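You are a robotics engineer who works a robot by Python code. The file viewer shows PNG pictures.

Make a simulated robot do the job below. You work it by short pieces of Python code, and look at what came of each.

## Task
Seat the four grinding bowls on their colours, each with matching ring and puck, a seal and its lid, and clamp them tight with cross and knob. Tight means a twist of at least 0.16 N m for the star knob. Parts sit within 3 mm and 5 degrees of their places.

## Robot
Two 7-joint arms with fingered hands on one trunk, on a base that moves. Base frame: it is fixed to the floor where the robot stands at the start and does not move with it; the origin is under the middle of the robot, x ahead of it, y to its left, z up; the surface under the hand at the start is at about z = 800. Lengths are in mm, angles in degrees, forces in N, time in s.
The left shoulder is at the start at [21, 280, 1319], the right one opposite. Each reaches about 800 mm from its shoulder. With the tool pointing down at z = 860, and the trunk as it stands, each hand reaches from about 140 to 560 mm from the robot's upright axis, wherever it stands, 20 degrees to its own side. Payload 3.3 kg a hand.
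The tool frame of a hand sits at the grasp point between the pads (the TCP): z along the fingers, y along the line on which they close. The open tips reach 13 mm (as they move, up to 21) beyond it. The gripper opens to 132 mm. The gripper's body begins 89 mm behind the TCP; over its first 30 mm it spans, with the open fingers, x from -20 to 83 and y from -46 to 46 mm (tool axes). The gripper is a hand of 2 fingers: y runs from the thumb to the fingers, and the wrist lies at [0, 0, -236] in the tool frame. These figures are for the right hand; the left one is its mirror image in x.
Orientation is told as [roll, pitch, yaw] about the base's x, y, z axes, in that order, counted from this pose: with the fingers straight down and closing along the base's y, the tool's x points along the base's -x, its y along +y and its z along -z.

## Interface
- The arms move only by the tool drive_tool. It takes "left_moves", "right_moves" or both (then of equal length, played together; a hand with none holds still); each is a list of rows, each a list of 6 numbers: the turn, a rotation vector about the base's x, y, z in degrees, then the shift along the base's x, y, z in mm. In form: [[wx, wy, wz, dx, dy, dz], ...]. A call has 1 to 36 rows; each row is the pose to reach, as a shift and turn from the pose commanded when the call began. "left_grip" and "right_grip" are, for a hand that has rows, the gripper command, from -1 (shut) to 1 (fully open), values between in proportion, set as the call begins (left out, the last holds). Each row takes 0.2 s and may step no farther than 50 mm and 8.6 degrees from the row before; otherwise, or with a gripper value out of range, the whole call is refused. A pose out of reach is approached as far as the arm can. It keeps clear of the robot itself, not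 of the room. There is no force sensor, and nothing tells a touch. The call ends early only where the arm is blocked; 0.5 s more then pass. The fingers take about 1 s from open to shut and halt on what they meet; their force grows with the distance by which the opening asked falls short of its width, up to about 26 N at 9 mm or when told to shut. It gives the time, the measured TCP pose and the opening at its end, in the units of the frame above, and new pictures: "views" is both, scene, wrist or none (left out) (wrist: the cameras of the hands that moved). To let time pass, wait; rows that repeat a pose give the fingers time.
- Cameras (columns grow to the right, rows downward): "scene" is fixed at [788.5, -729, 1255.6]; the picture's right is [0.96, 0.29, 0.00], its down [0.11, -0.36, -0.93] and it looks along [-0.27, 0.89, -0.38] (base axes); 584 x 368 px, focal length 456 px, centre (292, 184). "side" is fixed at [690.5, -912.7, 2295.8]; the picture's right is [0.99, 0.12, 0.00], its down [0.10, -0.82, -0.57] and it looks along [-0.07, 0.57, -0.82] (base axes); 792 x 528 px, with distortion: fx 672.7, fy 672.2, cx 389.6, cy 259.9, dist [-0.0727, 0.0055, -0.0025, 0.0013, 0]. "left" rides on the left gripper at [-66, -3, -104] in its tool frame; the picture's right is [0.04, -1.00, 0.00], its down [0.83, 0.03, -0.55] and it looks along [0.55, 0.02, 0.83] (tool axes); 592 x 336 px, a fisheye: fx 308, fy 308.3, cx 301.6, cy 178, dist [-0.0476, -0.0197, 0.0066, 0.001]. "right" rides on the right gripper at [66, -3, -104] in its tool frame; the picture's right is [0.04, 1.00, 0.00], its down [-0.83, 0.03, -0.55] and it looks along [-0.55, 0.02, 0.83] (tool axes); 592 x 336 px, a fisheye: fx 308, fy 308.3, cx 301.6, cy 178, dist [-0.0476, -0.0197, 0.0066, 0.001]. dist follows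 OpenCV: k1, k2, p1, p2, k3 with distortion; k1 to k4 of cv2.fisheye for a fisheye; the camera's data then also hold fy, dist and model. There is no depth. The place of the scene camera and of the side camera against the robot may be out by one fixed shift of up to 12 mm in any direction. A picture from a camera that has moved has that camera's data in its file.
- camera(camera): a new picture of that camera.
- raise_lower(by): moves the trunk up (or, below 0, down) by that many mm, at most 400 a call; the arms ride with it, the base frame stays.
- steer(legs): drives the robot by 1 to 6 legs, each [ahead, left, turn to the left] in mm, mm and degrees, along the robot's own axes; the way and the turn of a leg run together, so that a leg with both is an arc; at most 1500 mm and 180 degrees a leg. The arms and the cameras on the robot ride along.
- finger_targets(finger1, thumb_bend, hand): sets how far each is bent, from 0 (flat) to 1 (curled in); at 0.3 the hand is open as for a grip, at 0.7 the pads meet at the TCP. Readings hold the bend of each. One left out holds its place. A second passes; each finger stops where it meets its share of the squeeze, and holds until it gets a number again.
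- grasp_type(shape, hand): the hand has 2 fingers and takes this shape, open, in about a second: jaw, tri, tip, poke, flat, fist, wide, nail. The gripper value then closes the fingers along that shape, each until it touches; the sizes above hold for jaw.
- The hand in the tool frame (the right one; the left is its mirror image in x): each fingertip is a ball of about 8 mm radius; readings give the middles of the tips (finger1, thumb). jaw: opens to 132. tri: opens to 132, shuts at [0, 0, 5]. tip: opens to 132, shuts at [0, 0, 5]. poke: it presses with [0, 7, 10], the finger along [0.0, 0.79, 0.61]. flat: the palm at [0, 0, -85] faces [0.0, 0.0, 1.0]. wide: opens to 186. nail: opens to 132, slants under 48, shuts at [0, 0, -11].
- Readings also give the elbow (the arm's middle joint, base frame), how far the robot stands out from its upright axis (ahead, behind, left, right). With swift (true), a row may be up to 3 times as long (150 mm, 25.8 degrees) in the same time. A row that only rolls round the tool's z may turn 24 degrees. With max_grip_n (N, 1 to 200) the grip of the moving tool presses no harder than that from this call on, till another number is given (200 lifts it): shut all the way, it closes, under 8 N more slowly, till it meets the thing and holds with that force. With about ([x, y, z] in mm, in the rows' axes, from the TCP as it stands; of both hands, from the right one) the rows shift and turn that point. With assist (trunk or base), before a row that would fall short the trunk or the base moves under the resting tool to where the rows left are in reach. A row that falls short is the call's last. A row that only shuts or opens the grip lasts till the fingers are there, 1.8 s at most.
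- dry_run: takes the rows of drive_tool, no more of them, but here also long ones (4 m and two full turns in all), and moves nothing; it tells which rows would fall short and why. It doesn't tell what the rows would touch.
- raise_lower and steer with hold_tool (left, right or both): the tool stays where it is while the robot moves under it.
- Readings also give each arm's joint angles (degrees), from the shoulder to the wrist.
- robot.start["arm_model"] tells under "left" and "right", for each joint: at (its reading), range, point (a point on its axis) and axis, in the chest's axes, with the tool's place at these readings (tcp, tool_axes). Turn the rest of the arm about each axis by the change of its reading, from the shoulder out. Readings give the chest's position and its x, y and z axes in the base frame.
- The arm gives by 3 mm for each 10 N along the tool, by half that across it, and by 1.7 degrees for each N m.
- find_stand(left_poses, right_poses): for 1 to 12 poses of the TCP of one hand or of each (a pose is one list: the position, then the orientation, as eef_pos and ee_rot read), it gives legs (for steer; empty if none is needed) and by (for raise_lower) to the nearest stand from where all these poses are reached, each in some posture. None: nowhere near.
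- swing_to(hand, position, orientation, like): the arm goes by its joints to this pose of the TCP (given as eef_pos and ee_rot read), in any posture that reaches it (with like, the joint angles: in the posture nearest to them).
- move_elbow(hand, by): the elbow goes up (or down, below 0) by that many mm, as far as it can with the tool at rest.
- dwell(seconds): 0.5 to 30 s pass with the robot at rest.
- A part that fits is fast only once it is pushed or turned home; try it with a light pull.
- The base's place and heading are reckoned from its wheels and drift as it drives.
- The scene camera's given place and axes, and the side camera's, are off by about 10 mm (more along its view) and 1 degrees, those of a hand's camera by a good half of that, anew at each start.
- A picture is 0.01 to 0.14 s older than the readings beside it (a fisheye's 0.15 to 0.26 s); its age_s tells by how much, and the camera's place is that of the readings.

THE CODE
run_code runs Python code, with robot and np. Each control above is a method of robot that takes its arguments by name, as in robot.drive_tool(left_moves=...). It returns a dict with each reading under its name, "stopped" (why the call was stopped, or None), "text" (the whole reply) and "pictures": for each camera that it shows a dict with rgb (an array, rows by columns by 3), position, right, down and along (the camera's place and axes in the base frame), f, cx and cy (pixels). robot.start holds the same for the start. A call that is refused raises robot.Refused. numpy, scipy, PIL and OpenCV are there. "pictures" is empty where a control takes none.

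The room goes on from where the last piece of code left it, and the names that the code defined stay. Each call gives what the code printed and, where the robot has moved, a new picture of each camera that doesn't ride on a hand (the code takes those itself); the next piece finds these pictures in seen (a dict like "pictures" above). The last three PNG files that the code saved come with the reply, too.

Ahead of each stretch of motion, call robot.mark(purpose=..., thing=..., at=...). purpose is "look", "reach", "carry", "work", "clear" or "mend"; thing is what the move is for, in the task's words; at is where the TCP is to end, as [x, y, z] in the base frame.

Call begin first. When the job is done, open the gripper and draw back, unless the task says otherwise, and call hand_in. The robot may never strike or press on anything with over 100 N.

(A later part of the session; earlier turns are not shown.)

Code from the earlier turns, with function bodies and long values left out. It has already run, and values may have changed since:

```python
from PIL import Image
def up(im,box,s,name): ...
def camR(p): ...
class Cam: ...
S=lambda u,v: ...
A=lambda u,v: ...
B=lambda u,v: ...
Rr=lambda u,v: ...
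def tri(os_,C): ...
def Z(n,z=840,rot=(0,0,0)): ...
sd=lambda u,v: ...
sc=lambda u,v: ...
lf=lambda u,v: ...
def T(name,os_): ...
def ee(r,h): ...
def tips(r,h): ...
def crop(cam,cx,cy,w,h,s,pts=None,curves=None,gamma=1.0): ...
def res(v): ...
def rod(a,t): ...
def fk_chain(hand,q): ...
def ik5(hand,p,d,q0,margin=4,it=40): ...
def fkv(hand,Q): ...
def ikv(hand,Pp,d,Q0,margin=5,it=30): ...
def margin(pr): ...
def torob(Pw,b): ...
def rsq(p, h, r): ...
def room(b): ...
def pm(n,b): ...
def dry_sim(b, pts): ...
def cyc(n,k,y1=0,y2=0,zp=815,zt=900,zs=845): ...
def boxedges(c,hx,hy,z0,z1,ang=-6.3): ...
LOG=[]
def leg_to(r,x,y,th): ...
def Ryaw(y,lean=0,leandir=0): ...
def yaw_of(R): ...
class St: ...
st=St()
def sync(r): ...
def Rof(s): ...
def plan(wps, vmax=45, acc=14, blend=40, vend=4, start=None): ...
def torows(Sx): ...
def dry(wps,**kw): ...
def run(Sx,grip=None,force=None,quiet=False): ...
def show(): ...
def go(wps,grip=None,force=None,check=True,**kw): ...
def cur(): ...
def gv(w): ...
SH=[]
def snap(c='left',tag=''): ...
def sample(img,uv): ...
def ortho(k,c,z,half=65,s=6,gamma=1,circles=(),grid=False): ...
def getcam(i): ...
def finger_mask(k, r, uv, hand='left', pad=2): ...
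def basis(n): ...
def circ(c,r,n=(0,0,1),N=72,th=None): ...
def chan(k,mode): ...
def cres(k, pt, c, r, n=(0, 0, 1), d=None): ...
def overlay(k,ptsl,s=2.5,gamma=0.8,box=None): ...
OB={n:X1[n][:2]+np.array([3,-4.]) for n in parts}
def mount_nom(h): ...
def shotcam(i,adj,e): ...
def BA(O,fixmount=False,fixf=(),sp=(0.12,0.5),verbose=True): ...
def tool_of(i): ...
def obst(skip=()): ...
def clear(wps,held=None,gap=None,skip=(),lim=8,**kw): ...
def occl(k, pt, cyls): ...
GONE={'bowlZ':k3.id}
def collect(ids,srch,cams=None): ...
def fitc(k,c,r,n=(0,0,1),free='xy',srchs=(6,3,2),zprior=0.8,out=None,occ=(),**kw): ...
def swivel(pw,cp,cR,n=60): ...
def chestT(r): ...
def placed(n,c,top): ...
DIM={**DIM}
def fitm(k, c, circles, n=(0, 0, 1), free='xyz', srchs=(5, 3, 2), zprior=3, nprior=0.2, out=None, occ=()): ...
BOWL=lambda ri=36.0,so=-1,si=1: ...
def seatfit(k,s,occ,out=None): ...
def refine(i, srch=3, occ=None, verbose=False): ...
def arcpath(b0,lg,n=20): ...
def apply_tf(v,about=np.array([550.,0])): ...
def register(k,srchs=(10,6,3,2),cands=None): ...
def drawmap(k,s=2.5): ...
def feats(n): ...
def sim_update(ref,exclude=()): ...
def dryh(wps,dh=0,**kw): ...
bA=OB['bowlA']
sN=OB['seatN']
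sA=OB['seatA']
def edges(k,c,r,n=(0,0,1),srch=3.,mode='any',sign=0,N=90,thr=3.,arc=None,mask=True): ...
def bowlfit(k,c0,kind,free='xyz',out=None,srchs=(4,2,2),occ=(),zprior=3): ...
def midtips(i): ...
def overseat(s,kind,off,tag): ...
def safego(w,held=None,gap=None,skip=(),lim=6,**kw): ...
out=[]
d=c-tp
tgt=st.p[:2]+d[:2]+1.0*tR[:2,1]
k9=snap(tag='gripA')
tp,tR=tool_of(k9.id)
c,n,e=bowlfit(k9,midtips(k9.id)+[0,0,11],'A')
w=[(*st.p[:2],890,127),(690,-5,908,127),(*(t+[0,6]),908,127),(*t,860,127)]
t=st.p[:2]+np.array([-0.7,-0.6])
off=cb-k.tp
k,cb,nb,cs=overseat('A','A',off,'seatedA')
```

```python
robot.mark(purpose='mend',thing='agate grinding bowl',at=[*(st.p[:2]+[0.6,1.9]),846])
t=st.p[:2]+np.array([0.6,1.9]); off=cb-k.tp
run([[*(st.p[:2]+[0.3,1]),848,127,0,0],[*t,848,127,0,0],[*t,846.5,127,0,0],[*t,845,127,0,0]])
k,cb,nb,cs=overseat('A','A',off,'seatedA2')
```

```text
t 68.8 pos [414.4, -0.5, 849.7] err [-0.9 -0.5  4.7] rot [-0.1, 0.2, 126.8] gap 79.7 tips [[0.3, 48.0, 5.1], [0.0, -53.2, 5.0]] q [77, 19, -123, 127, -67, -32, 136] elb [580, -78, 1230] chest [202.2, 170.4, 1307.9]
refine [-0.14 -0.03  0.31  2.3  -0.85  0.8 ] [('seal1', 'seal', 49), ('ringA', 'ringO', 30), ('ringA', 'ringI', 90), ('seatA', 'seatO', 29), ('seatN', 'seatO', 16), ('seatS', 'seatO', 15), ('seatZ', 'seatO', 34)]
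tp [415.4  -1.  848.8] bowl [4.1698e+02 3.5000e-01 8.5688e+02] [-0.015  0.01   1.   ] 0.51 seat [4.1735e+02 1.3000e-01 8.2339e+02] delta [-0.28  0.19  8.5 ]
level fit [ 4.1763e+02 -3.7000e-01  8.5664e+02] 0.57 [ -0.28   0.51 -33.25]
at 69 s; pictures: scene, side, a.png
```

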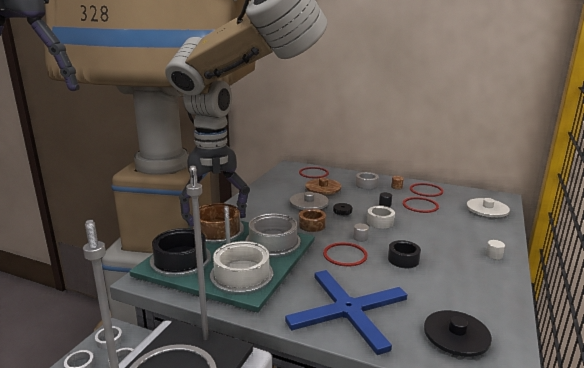

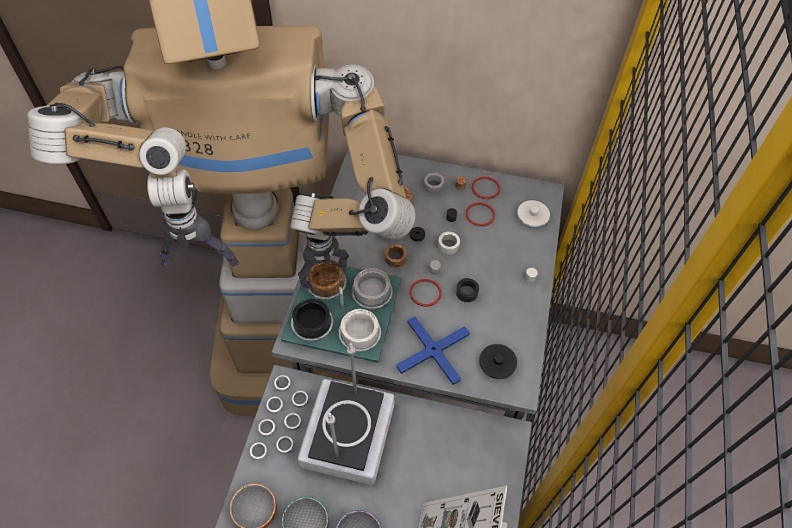

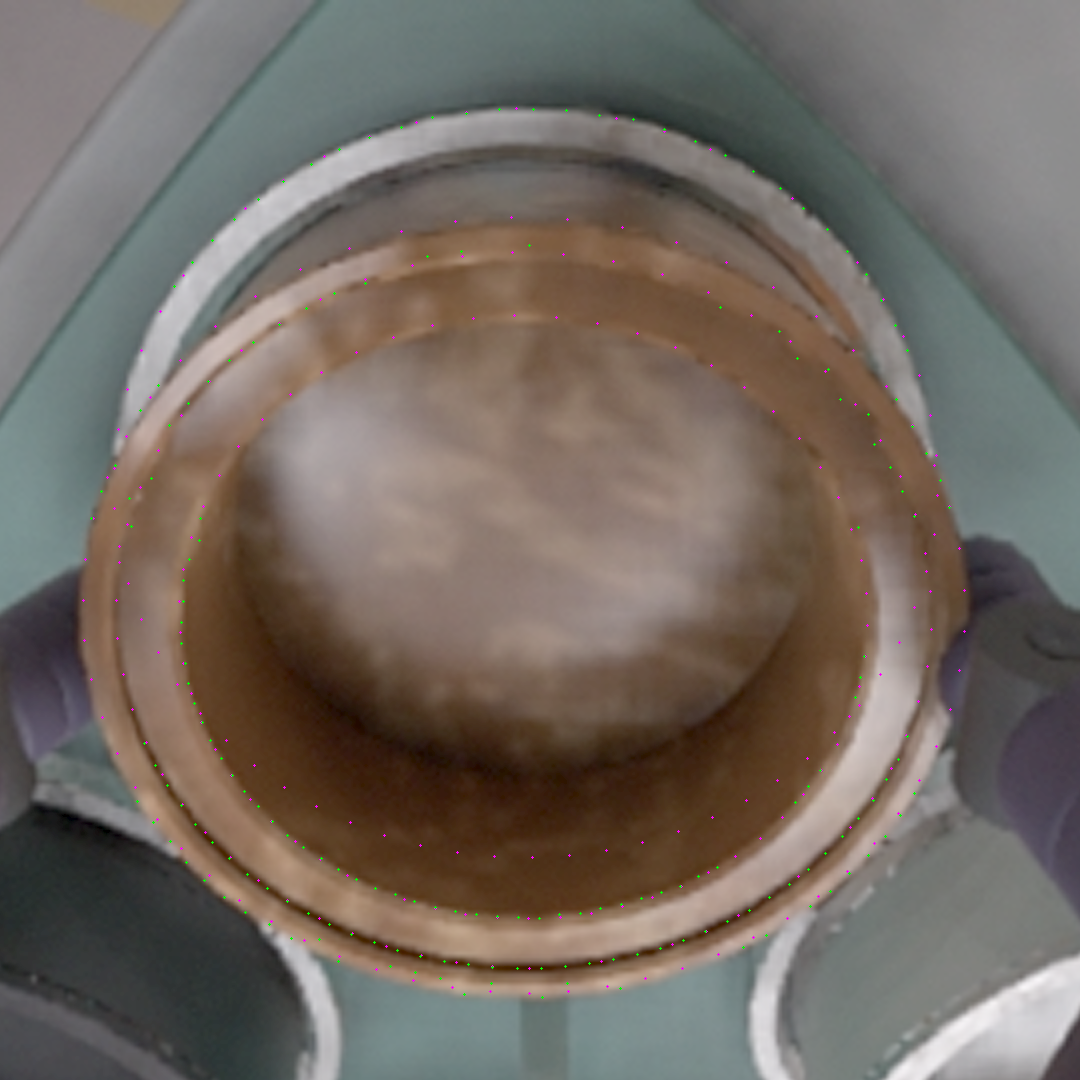

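```python
robot.mark(purpose='clear',thing='agate grinding bowl',at=[*st.p[:2],912])
run([cur()+[0,0,1,0,0,0]],grip=gv(112))
placed('bowlA',[417.3,0.1],859)
r=robot.raise_lower(by=65); sync(r); show()
rN=OB['ringN']
robot.mark(purpose='reach',thing='nitride ring',at=[*rN,828])
w=[(520,5,915,122),(*(rN+[-40,0]),905,105),(*rN,862,100)]
clear(w,gap=112); safego(w,gap=10,grip=gv(4),blend=[40,35])
k=snap(tag='hoverRN'); ks=snap('scene'); 
Image.fromarray(drawmap(k)).save('a.png'); up(ks.rgb,(350,150,460,280),9,'b.png')
```

```text
t 69.4 pos [413.9, -0.5, 847.1] err [-1.4 -0.5  1.1] rot [-0.1, 0.2, 126.9] gap 85.2 tips [[-0.2, 50.6, 5.2], [-0.6, -56.6, 5.5]] q [77, 19, -123, 127, -66, -32, 136] elb [583, -78, 1231] chest [202.2, 170.3, 1307.7]
t 70.8 pos [415.0, -0.1, 911.7] err [0. 0. 0.] rot [-0.2, 0.1, 126.9] gap 113.3 tips [[0.4, 64.8, 5.1], [-0.4, -64.9, 4.7]] q [64, 25, -105, 126, -84, -35, 133] elb [602, -46, 1243] chest [202.4, 170.9, 1370.6]
t 73.7 pos [784.1, 16.7, 863.5] err [-0.4  1.1  1.5] rot [0.2, -0.2, 100.3] gap 44.8 tips [[-0.4, 27.4, 5.7], [0.3, -34.0, 5.5]] q [67, 79, -117, 88, -40, -3, 13] elb [770, 151, 1326] chest [203.7, 172.0, 1367.1]
at 74 s; pictures: scene, side, a.png, b.png
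```

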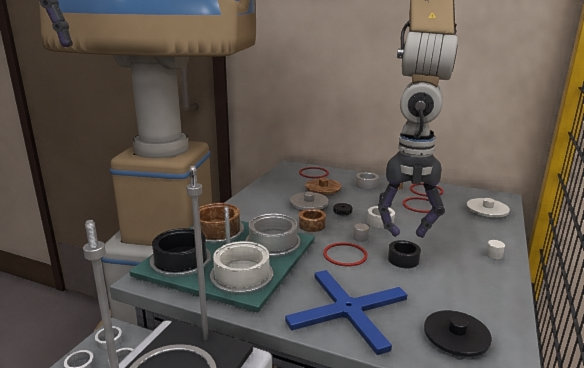

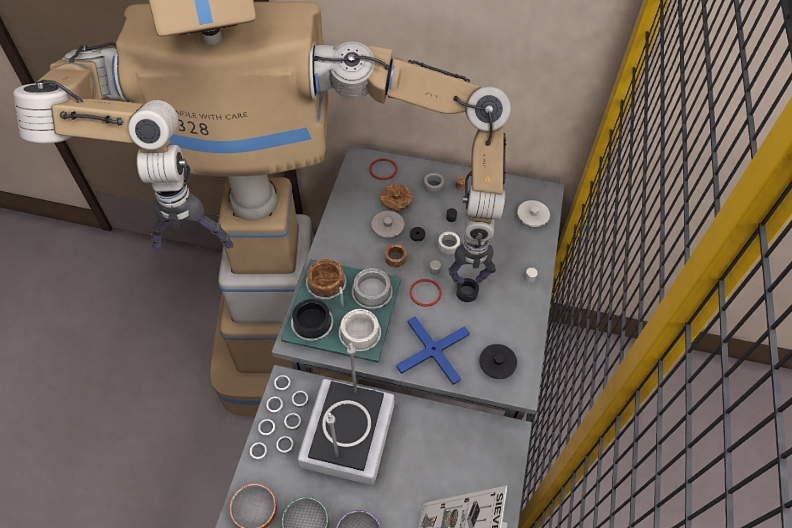

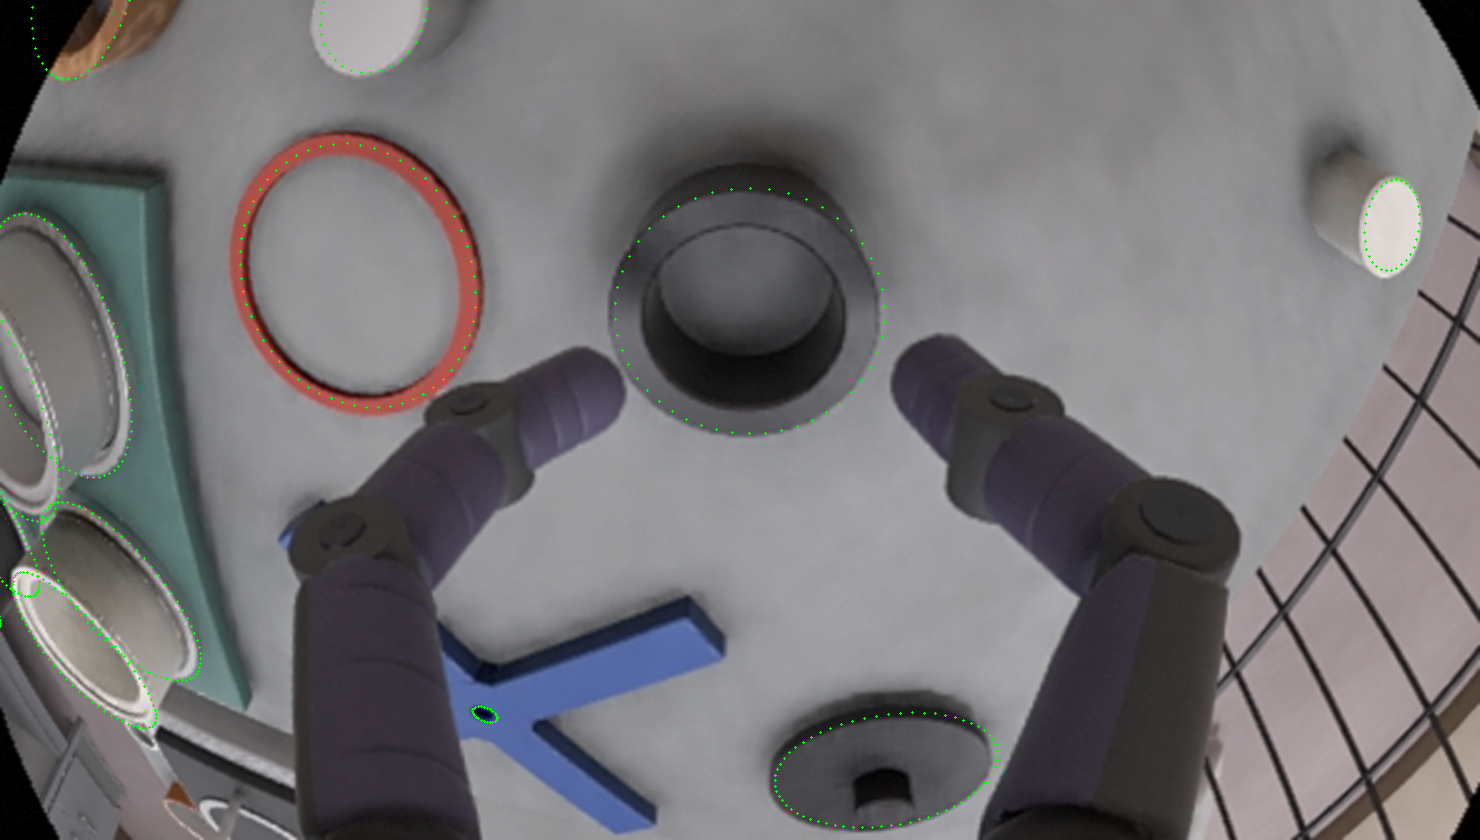

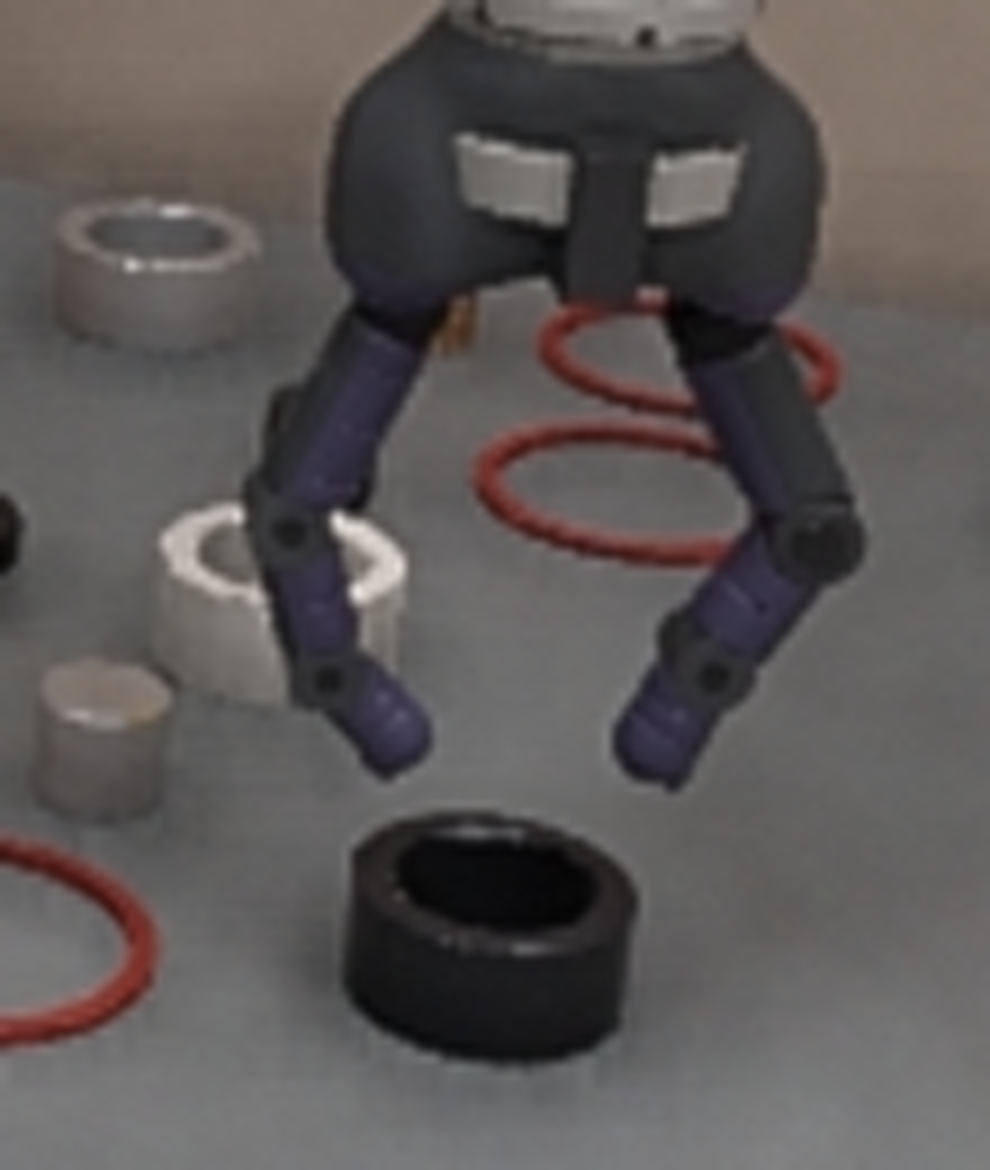

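```python
k=snap(tag='hoverRN2'); ks=snap('scene'); kd=snap('side')
up(k.rgb,(0,0,592,336),2.5,'a.png'); up(ks.rgb,(370,160,460,280),9,'b.png'); up(ks.rgb,(130,185,320,320),7,'c.png')
print(LOG[-1]['text'])
```

```text
time: 73.7
left_eef_pos: [784.1, 16.7, 863.5]
left_ee_rot: [0.2, -0.2, 100.3]
left_finger_gap: 44.8
left_shape: jaw
left_bend: [0.58, 0.55]
left_fingertips: [[-0.4, 27.4, 5.7], [0.3, -34.0, 5.5]]
left_joint angles: [66.8, 79.2, -116.7, 87.7, -40.3, -2.6, 12.6]
left_elbow: [769.9, 150.9, 1326.5]
right_eef_pos: [194.2, -171.1, 1196.0]
right_ee_rot: [-0.1, 0.1, -83.8]
right_finger_gap: 132.0
right_shape: jaw
right_bend: [0.3, 0.3]
right_fingertips: [[-0.4, 74.6, 5.7], [0.6, -74.1, 4.5]]
right_joint angles: [117.8, -1.0, -95.0, 90.6, -84.1, 27.6, 91.9]
right_elbow: [-15.7, -131.5, 1501.4]
left joints allow a turn about the tool's z of: [190.0, -160.0]
trunk travel left (down, up): [-653.0, 108.0]
robot x, y, heading: [200.5, 174.0, -83.9]
stands out: [383.0, 304.0, 634.0, 330.0]
chest position: [203.7, 172.0, 1367.1]
chest axes: [[0.1076, -0.9942, -0.0049], [0.9942, 0.1076, -0.0025], [0.003, -0.0046, 1.0]]
at 75 s; pictures: a.png, b.png, c.png
```

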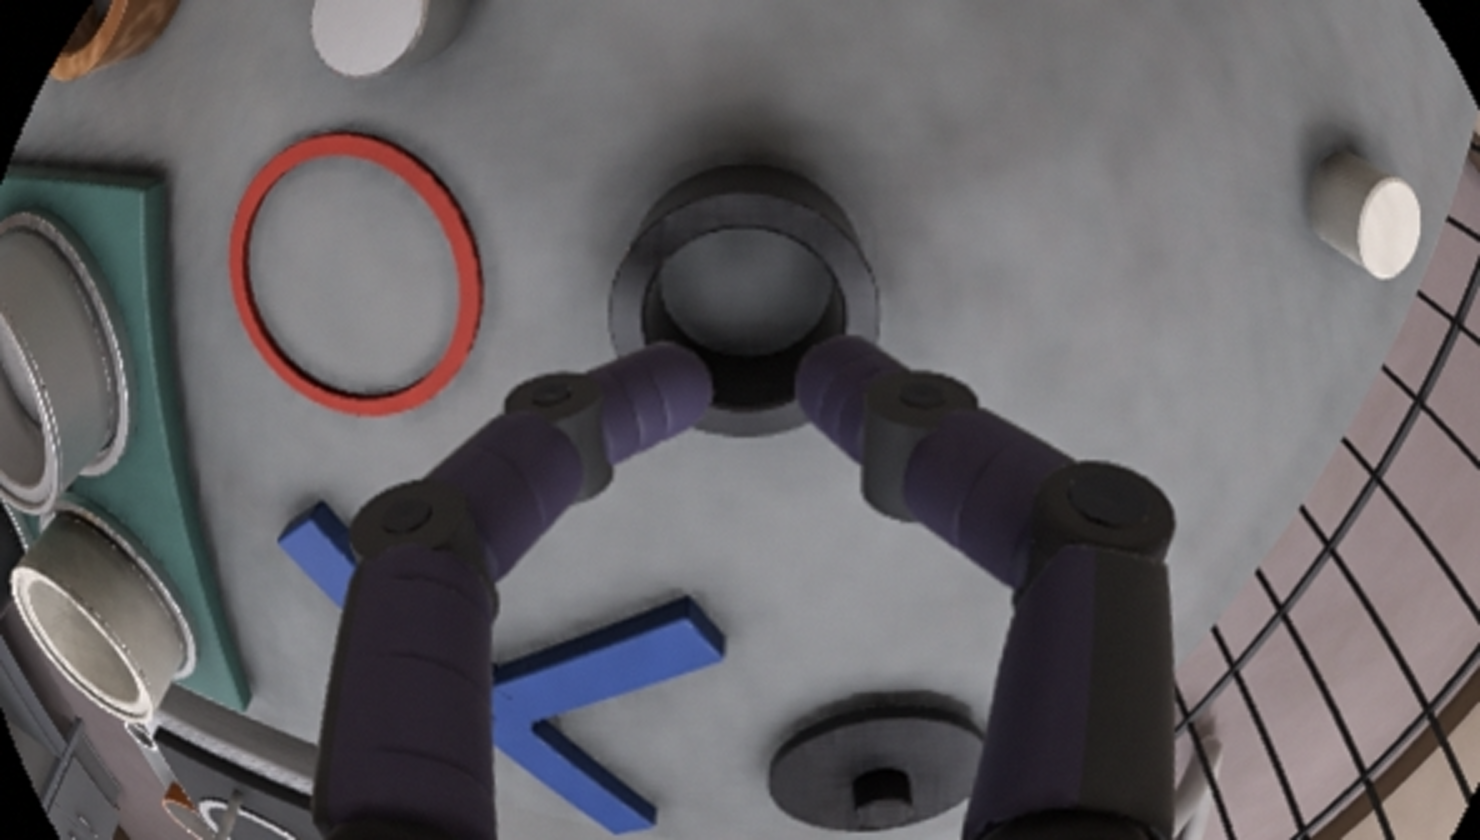

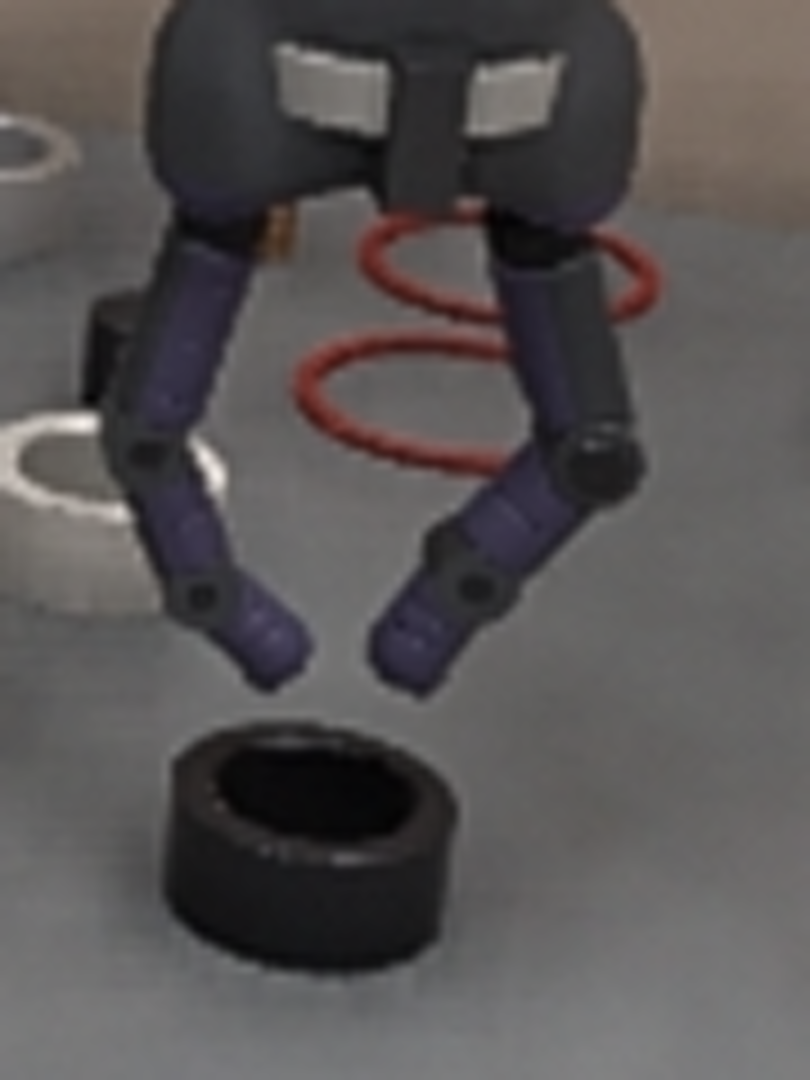

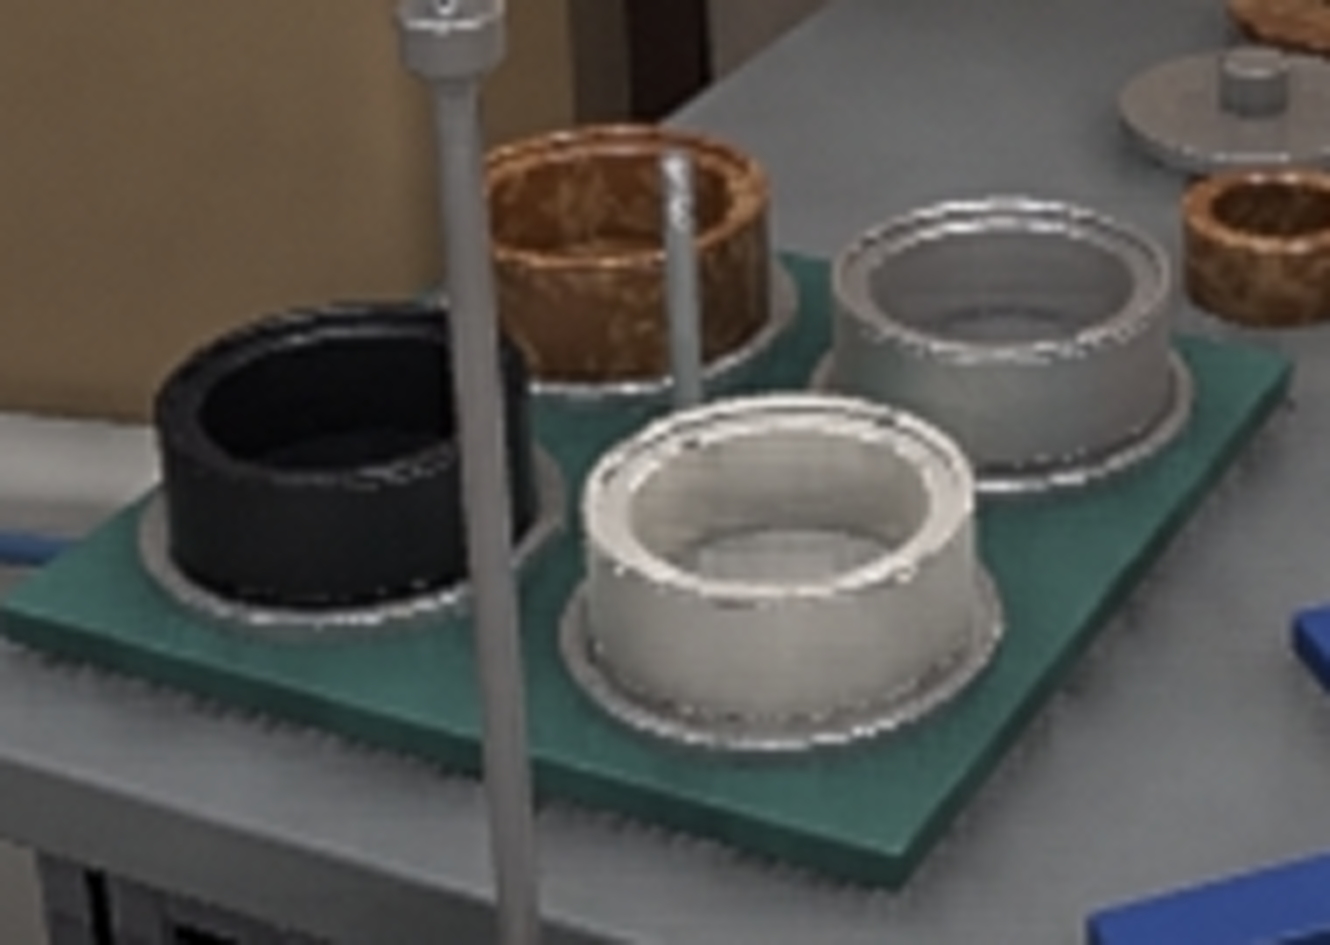

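```python
def ringfit(k,c0,kind,free='xyz',out=None,srchs=(5,3,2),occ=(),zprior=1.0):
    so={'N':1,'Z':-1,'S':-1,'A':0}[kind]
    cs=[(28.7,0,dict(sign=so,arc=('far',0.0),thr=2)),(21.0,0,dict(sign=1,arc=('far',-0.02),thr=2))]
    return fitm(k,c0,cs,free=free,srchs=srchs,out=out,occ=occ,zprior=zprior)
k=getcam([i for i,s in enumerate(SH) if s['tag']=='hoverRN'][0]); tp,tR=tool_of(k.id); out=[]
c,n,e=ringfit(k,[*rN,828.5],'N',out=out); d=c-tp; print(c,e,d)
print(fitc(k,c-[0,0,27],28.7,free='xyz',zprior=5,srchs=(3,2),sign=1,arc=('near',0.03),out=out)[:2])
Image.fromarray(overlay(k,out,s=5,gamma=0.6,box=(200,30,400,200))).save('b.png')
tgt=st.p[:2]+d[:2]; z=st.p[2]+d[2]+2.5; print(tgt,z)
go([(*tgt,850,100),(*tgt,z,100)],grip=gv(69),vmax=12,acc=6)
k=snap(tag='atRN'); tp,tR=tool_of(k.id); c,n,e=ringfit(k,[*rN,828.5],'N',zprior=3); print(c,e,tR.T@(c-tp))
up(k.rgb,(0,0,592,336),2.5,'a.png'); ks=snap('scene'); up(ks.rgb,(360,170,460,280),9,'c.png')
```

```text
[783.14998254  15.1692324  830.64928284] 0.73 [  0.13151978  -1.59314424 -32.96314762]
(array([783.27876878,  15.03599018, 802.68099101]), 28.7)
[784.59051058  14.0173663 ] 831.5368523771092
t 76.1 pos [784.1, 14.9, 833.3] err [-0.5  0.9  1.8] rot [0.1, -0.2, 100.3] gap 68.3 tips [[0.4, 41.9, 4.4], [0.7, -43.5, 4.5]] q [61, 74, -117, 81, -34, -1, 14] elb [762, 130, 1305] chest [203.7, 171.9, 1367.1]
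[783.04029656  15.97575093 828.03953558] 0.63 [-1.54052825 -0.18277679  3.77031649]
at 76 s; pictures: scene, side, b.png, a.png, c.png
```

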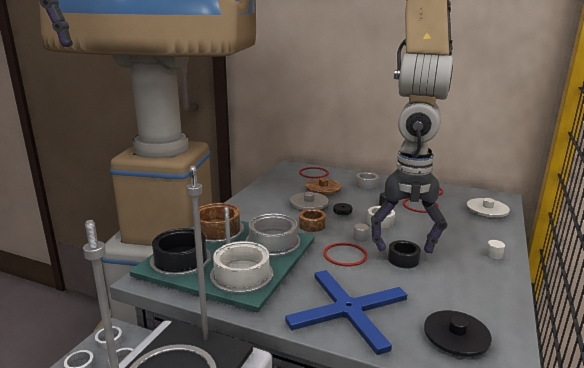

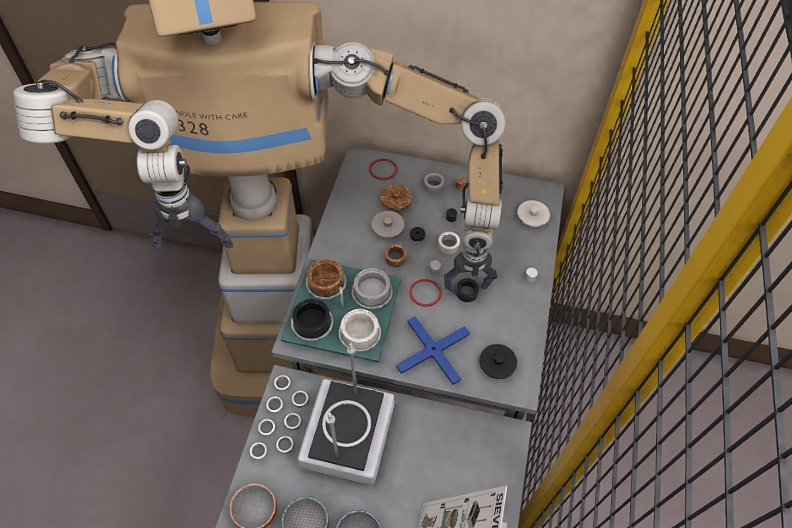

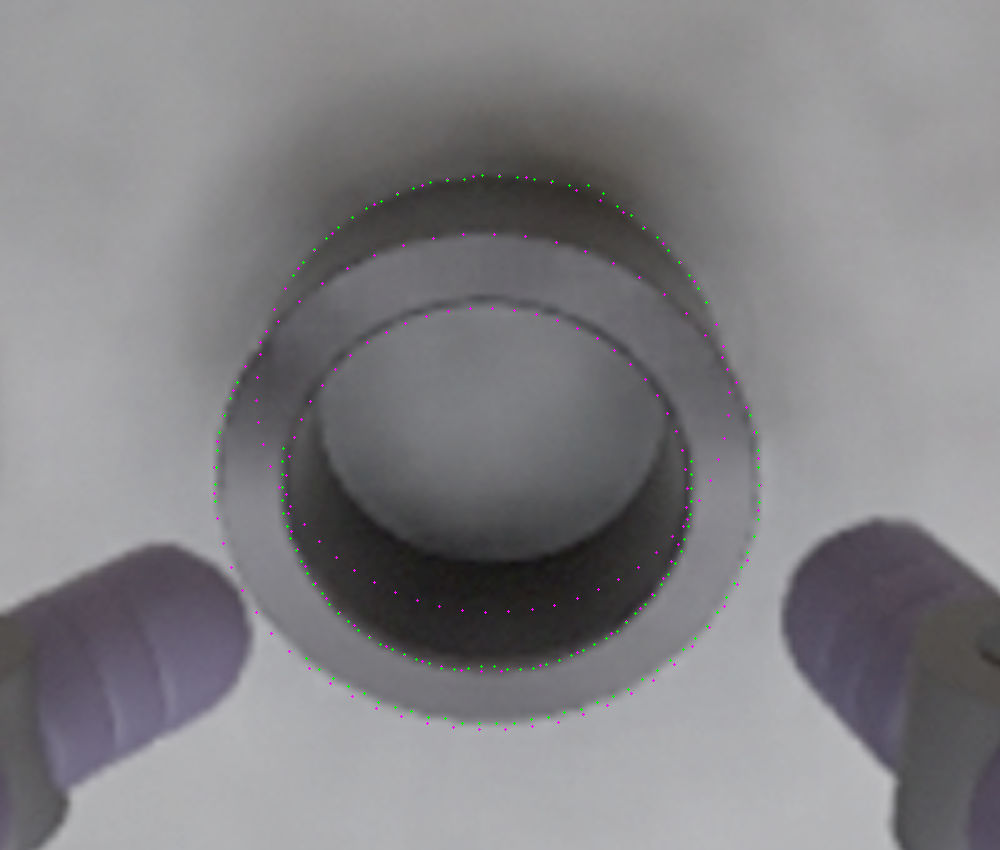

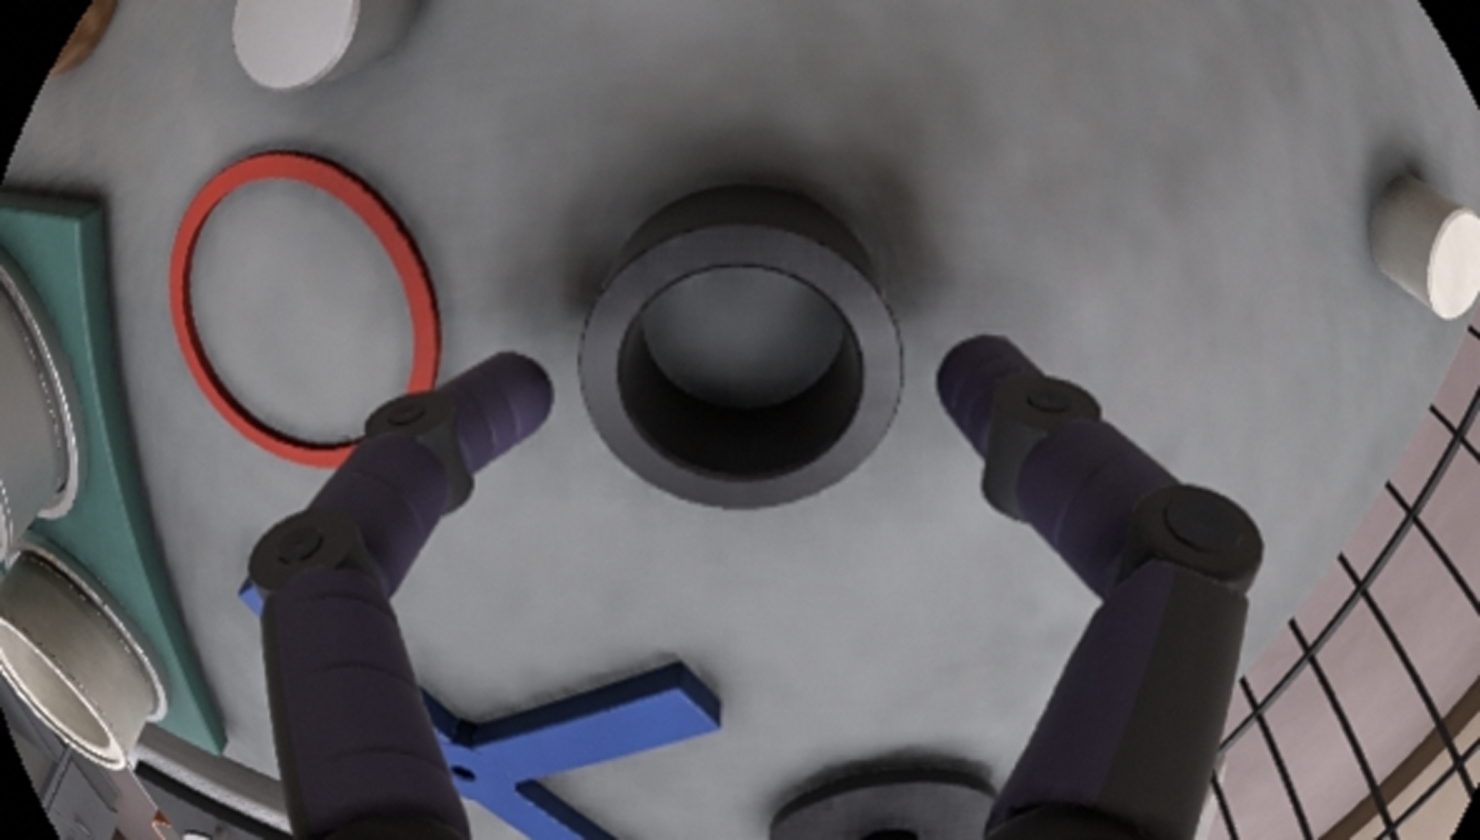

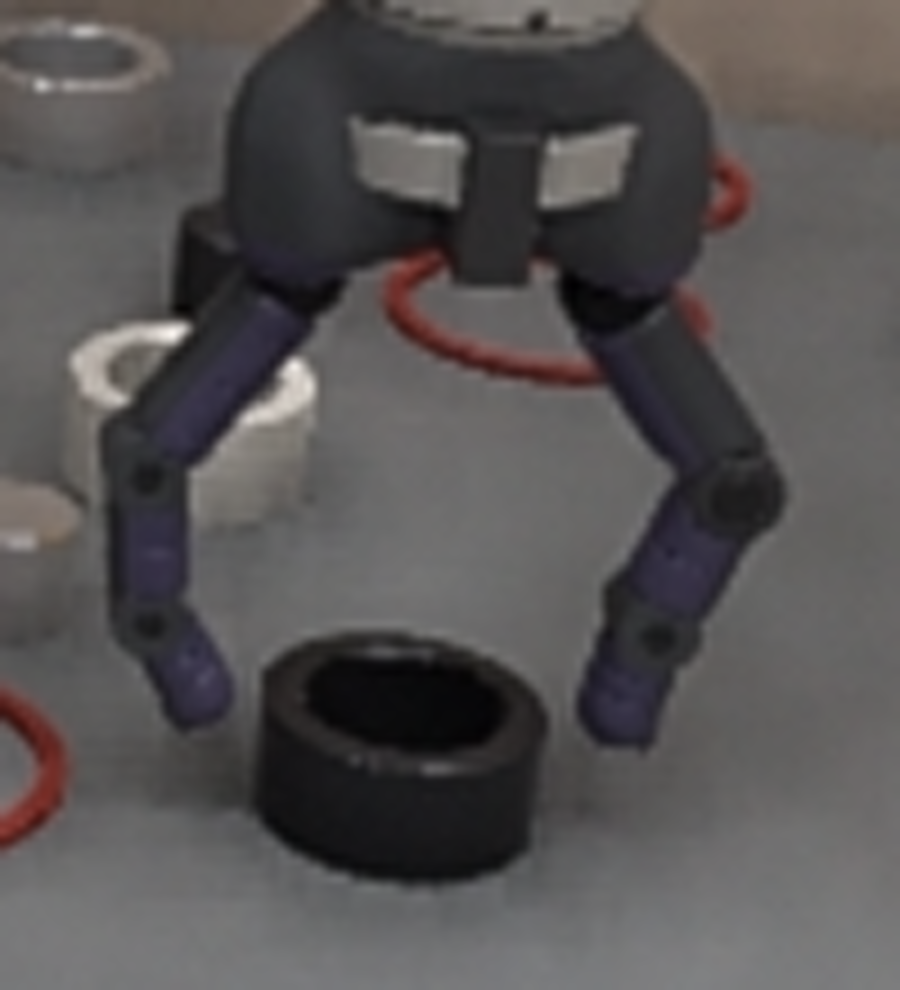

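```python
print(fitc(k,c,28.7,free='xyr',srchs=(3,2),sign=1,arc=('far',0.0))[:2],fitc(k,c,21,free='xyr',srchs=(3,2),sign=1,arc=('far',0.0))[:2])
v=tR.T@(c-tp); t=st.p[:2]+(tR@np.array([v[0],v[1]+0.8,0]))[:2]
run([[*t,st.p[2]-2,100,0,0]])
run([cur()],grip=-1,force=15)
k9=snap(tag='gripRN'); GONE['ringN']=k9.id
tp,tR=tool_of(k9.id); c,n,e=ringfit(k9,[*rN,828.5],'N',zprior=3); print(c,e,tR.T@(c-tp))
robot.mark(purpose='carry',thing='nitride ring',at=[*sN,870])
go([(*st.p[:2],845,100)],vmax=8,acc=5)
k=snap(tag='liftRN'); tp,tR=tool_of(k.id); c,n,e=ringfit(k,tp-[0,0,2],'N',free='xyzn',zprior=3); print(c,n,e,tR.T@(c-tp))
up(k.rgb,(0,0,592,336),2.5,'a.png'); ks=snap('scene'); up(ks.rgb,(360,170,460,280),9,'c.png')
```

```text
(array([783.0321043 ,  15.95965071, 828.03953558]), np.float64(28.657807542760928)) (array([782.99708077,  15.42657083, 828.03953558]), np.float64(21.540877783292594))
t 76.5 pos [783.5, 15.4, 830.2] err [-0.2 -0.   0.7] rot [0.1, -0.2, 100.3] gap 68.3 tips [[0.4, 41.9, 4.4], [0.7, -43.5, 4.5]] q [61, 74, -118, 81, -34, -1, 14] elb [758, 132, 1303] chest [203.7, 172.0, 1367.1]
t 77.9 pos [783.7, 15.3, 830.2] err [-0.  -0.1  0.7] rot [0.1, -0.1, 100.3] gap 51.0 tips [[0.5, 34.3, 4.7], [-0.5, -34.1, 3.4]] q [61, 74, -118, 81, -34, -1, 14] elb [758, 132, 1303] chest [203.8, 171.9, 1367.1]
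[783.31060602  17.00584135 831.28703679] 0.91 [-1.08803593 -0.44632123 -1.03632079]
t 79.0 pos [783.0, 15.8, 844.3] err [-0.7  0.4 -0.7] rot [0.1, -0.1, 100.3] gap 51.0 tips [[0.5, 34.3, 4.7], [-0.1, -33.3, 5.0]] q [63, 76, -117, 84, -37, -2, 13] elb [764, 138, 1313] chest [203.8, 172.0, 1367.1]
[782.82829677  13.73036068 844.82597381] [ 6.60294295e-04 -1.24622872e-01  9.92203963e-01] 0.49 [2.88851116 0.51096563 0.16892641]
at 79 s; pictures: scene, side, a.png, c.png
```

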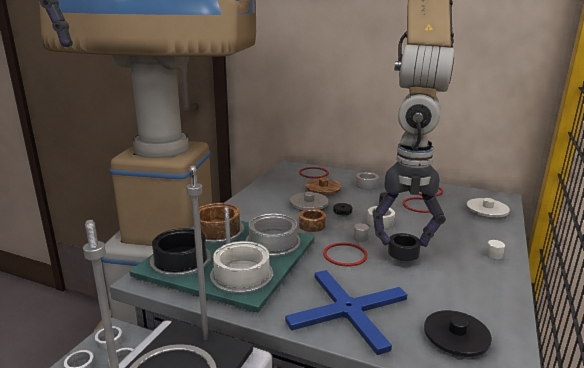

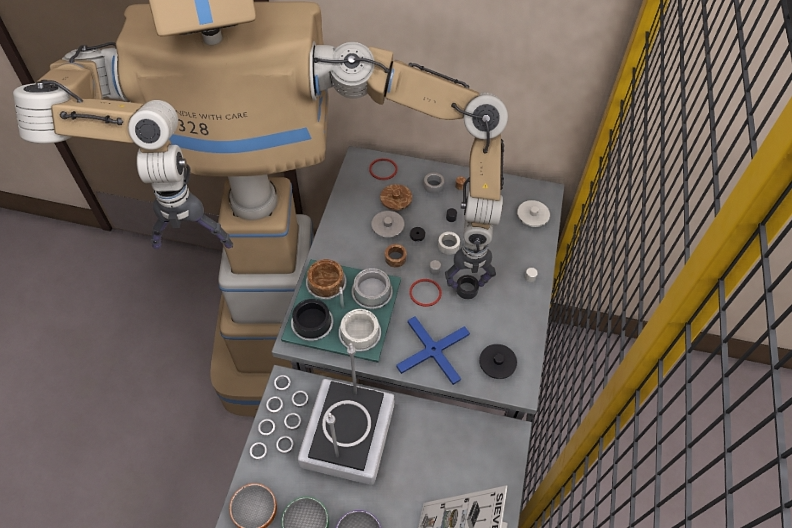

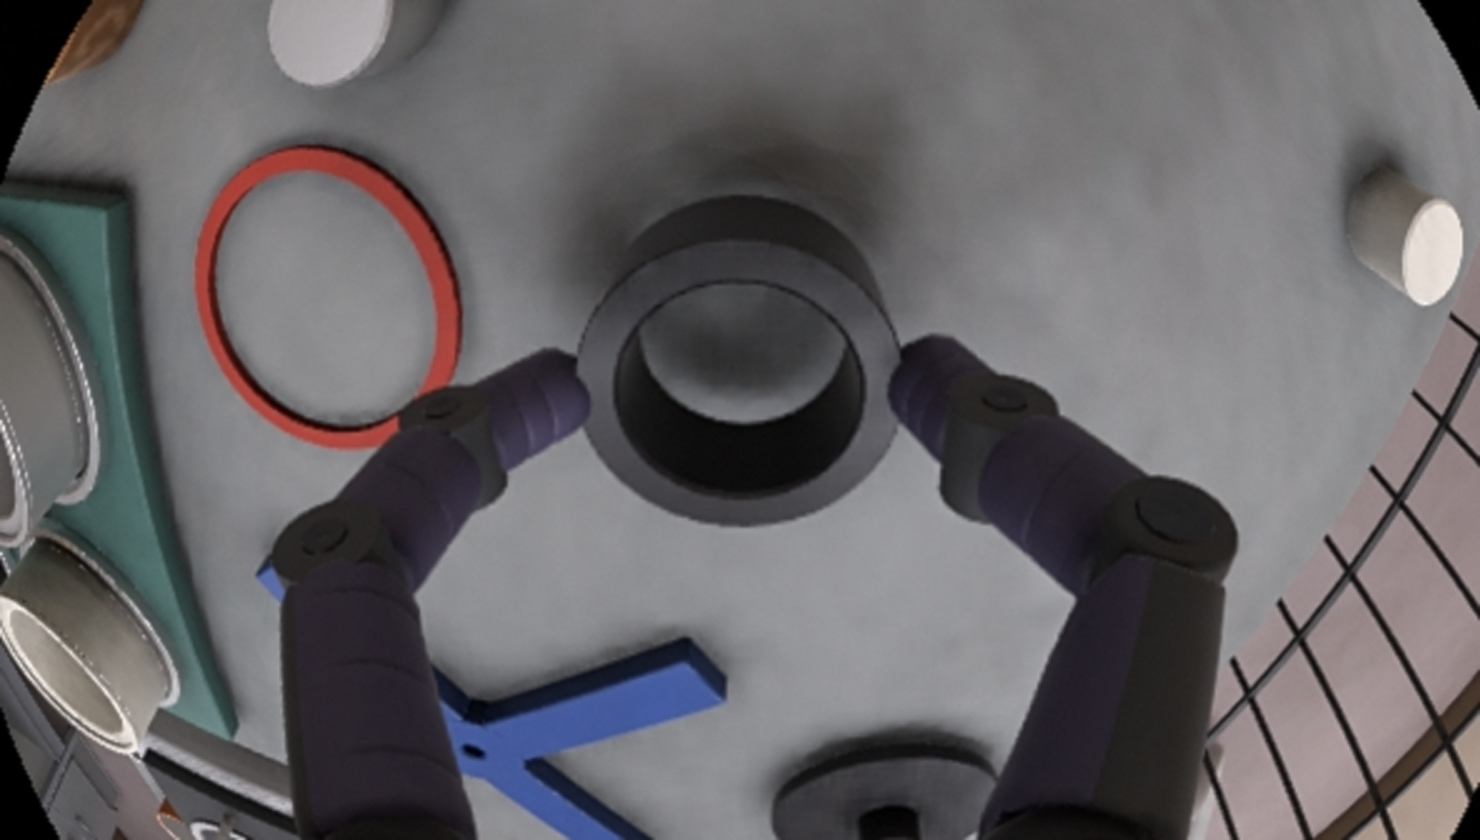

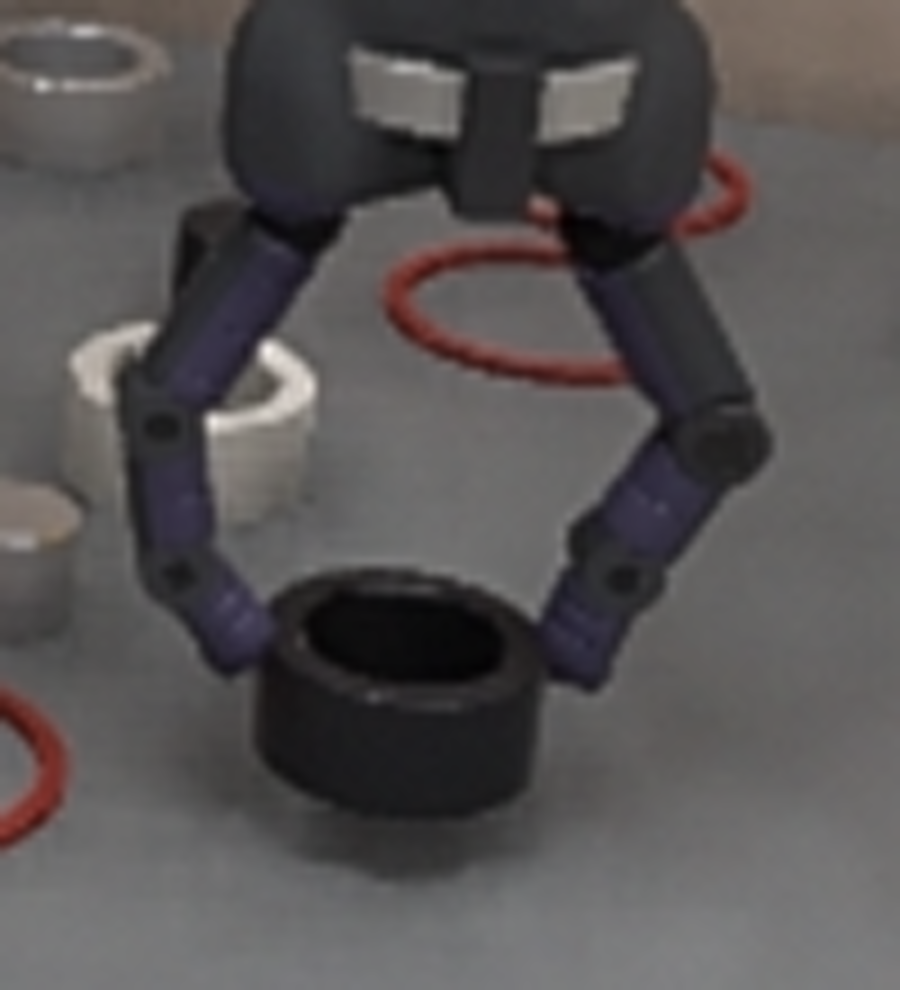

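```python
ia=[i for i,s in enumerate(SH) if s['tag']=='atRN'][0]; ka=getcam(ia)
c0=np.array([783.0,15.7,828.3])
for nm,r_,dz,kw in [('outer far',28.6,0,dict(sign=1,arc=('far',0))),('outer near',28.6,0,dict(sign=-1,arc=('near',0.1))),('inner far',21.4,0,dict(sign=1,arc=('far',-0.05))),('inner near',21.4,0,dict(mode='dark',arc=('near',0.2))),('bot near',28.6,-27.5,dict(sign=1,arc=('near',0.1))),('bot inner',21.4,-27.5,dict(sign=-1,arc=('far',-0.2)))]:
    pt=edges(ka,c0+[0,0,dz],r_,srch=3,**kw); q=ka.onz(pt,c0[2]+dz)[:,:2]-c0[:2]; print(nm,len(pt),np.median(np.linalg.norm(q,axis=1)).round(2))
def ringfit(k,c0,kind,free='xyz',out=None,srchs=(4,2,2),occ=(),zprior=1.0,bottom=False):
    so={'N':1,'Z':-1,'S':0,'A':0}[kind]
    cs=[(28.6,0,dict(sign=so,arc=('far',0.0),thr=2)),(21.3,0,dict(sign=1,arc=('far',-0.02),thr=2)),(28.6,0,dict(sign=-1,arc=('near',0.1),thr=2))]
    if bottom: cs+=[(28.6,-27.5,dict(sign=0,arc=('near',0.1))),(21.3,-27.5,dict(sign=0,arc=('far',-0.2)))]
    return fitm(k,c0,cs,free=free,srchs=srchs,out=out,occ=occ,zprior=zprior)
print(ringfit(ka,c0,'N',free='xyzn',zprior=3,bottom=True),tool_of(ia)[0])
out=[]; c,n,e=ringfit(k,tp-[0,0,2],'N',free='xyzn',zprior=3,bottom=True,out=out); offT=tR.T@(c-tp); print(c,n,e,offT)
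Image.fromarray(overlay(k,out,s=5,gamma=0.6,box=(200,60,400,230))).save('b.png')
```

```text
outer far 57 28.39
outer near 25 27.99
inner far 52 21.56
inner near 21 21.13
bot near 23 28.09
bot inner 40 21.76
(array([783.15695097,  14.96150256, 827.82886845]), array([1.86458595e-03, 1.81792416e-04, 9.99998245e-01]), 0.39) [783.13579883  14.41038673 831.8028367 ]
[782.56143711  15.96258795 844.9539852 ] [-0.01444107  0.00354563  0.99988944] 0.48 [0.64455406 0.37097418 0.04443337]
at 79 s; pictures: b.png
```

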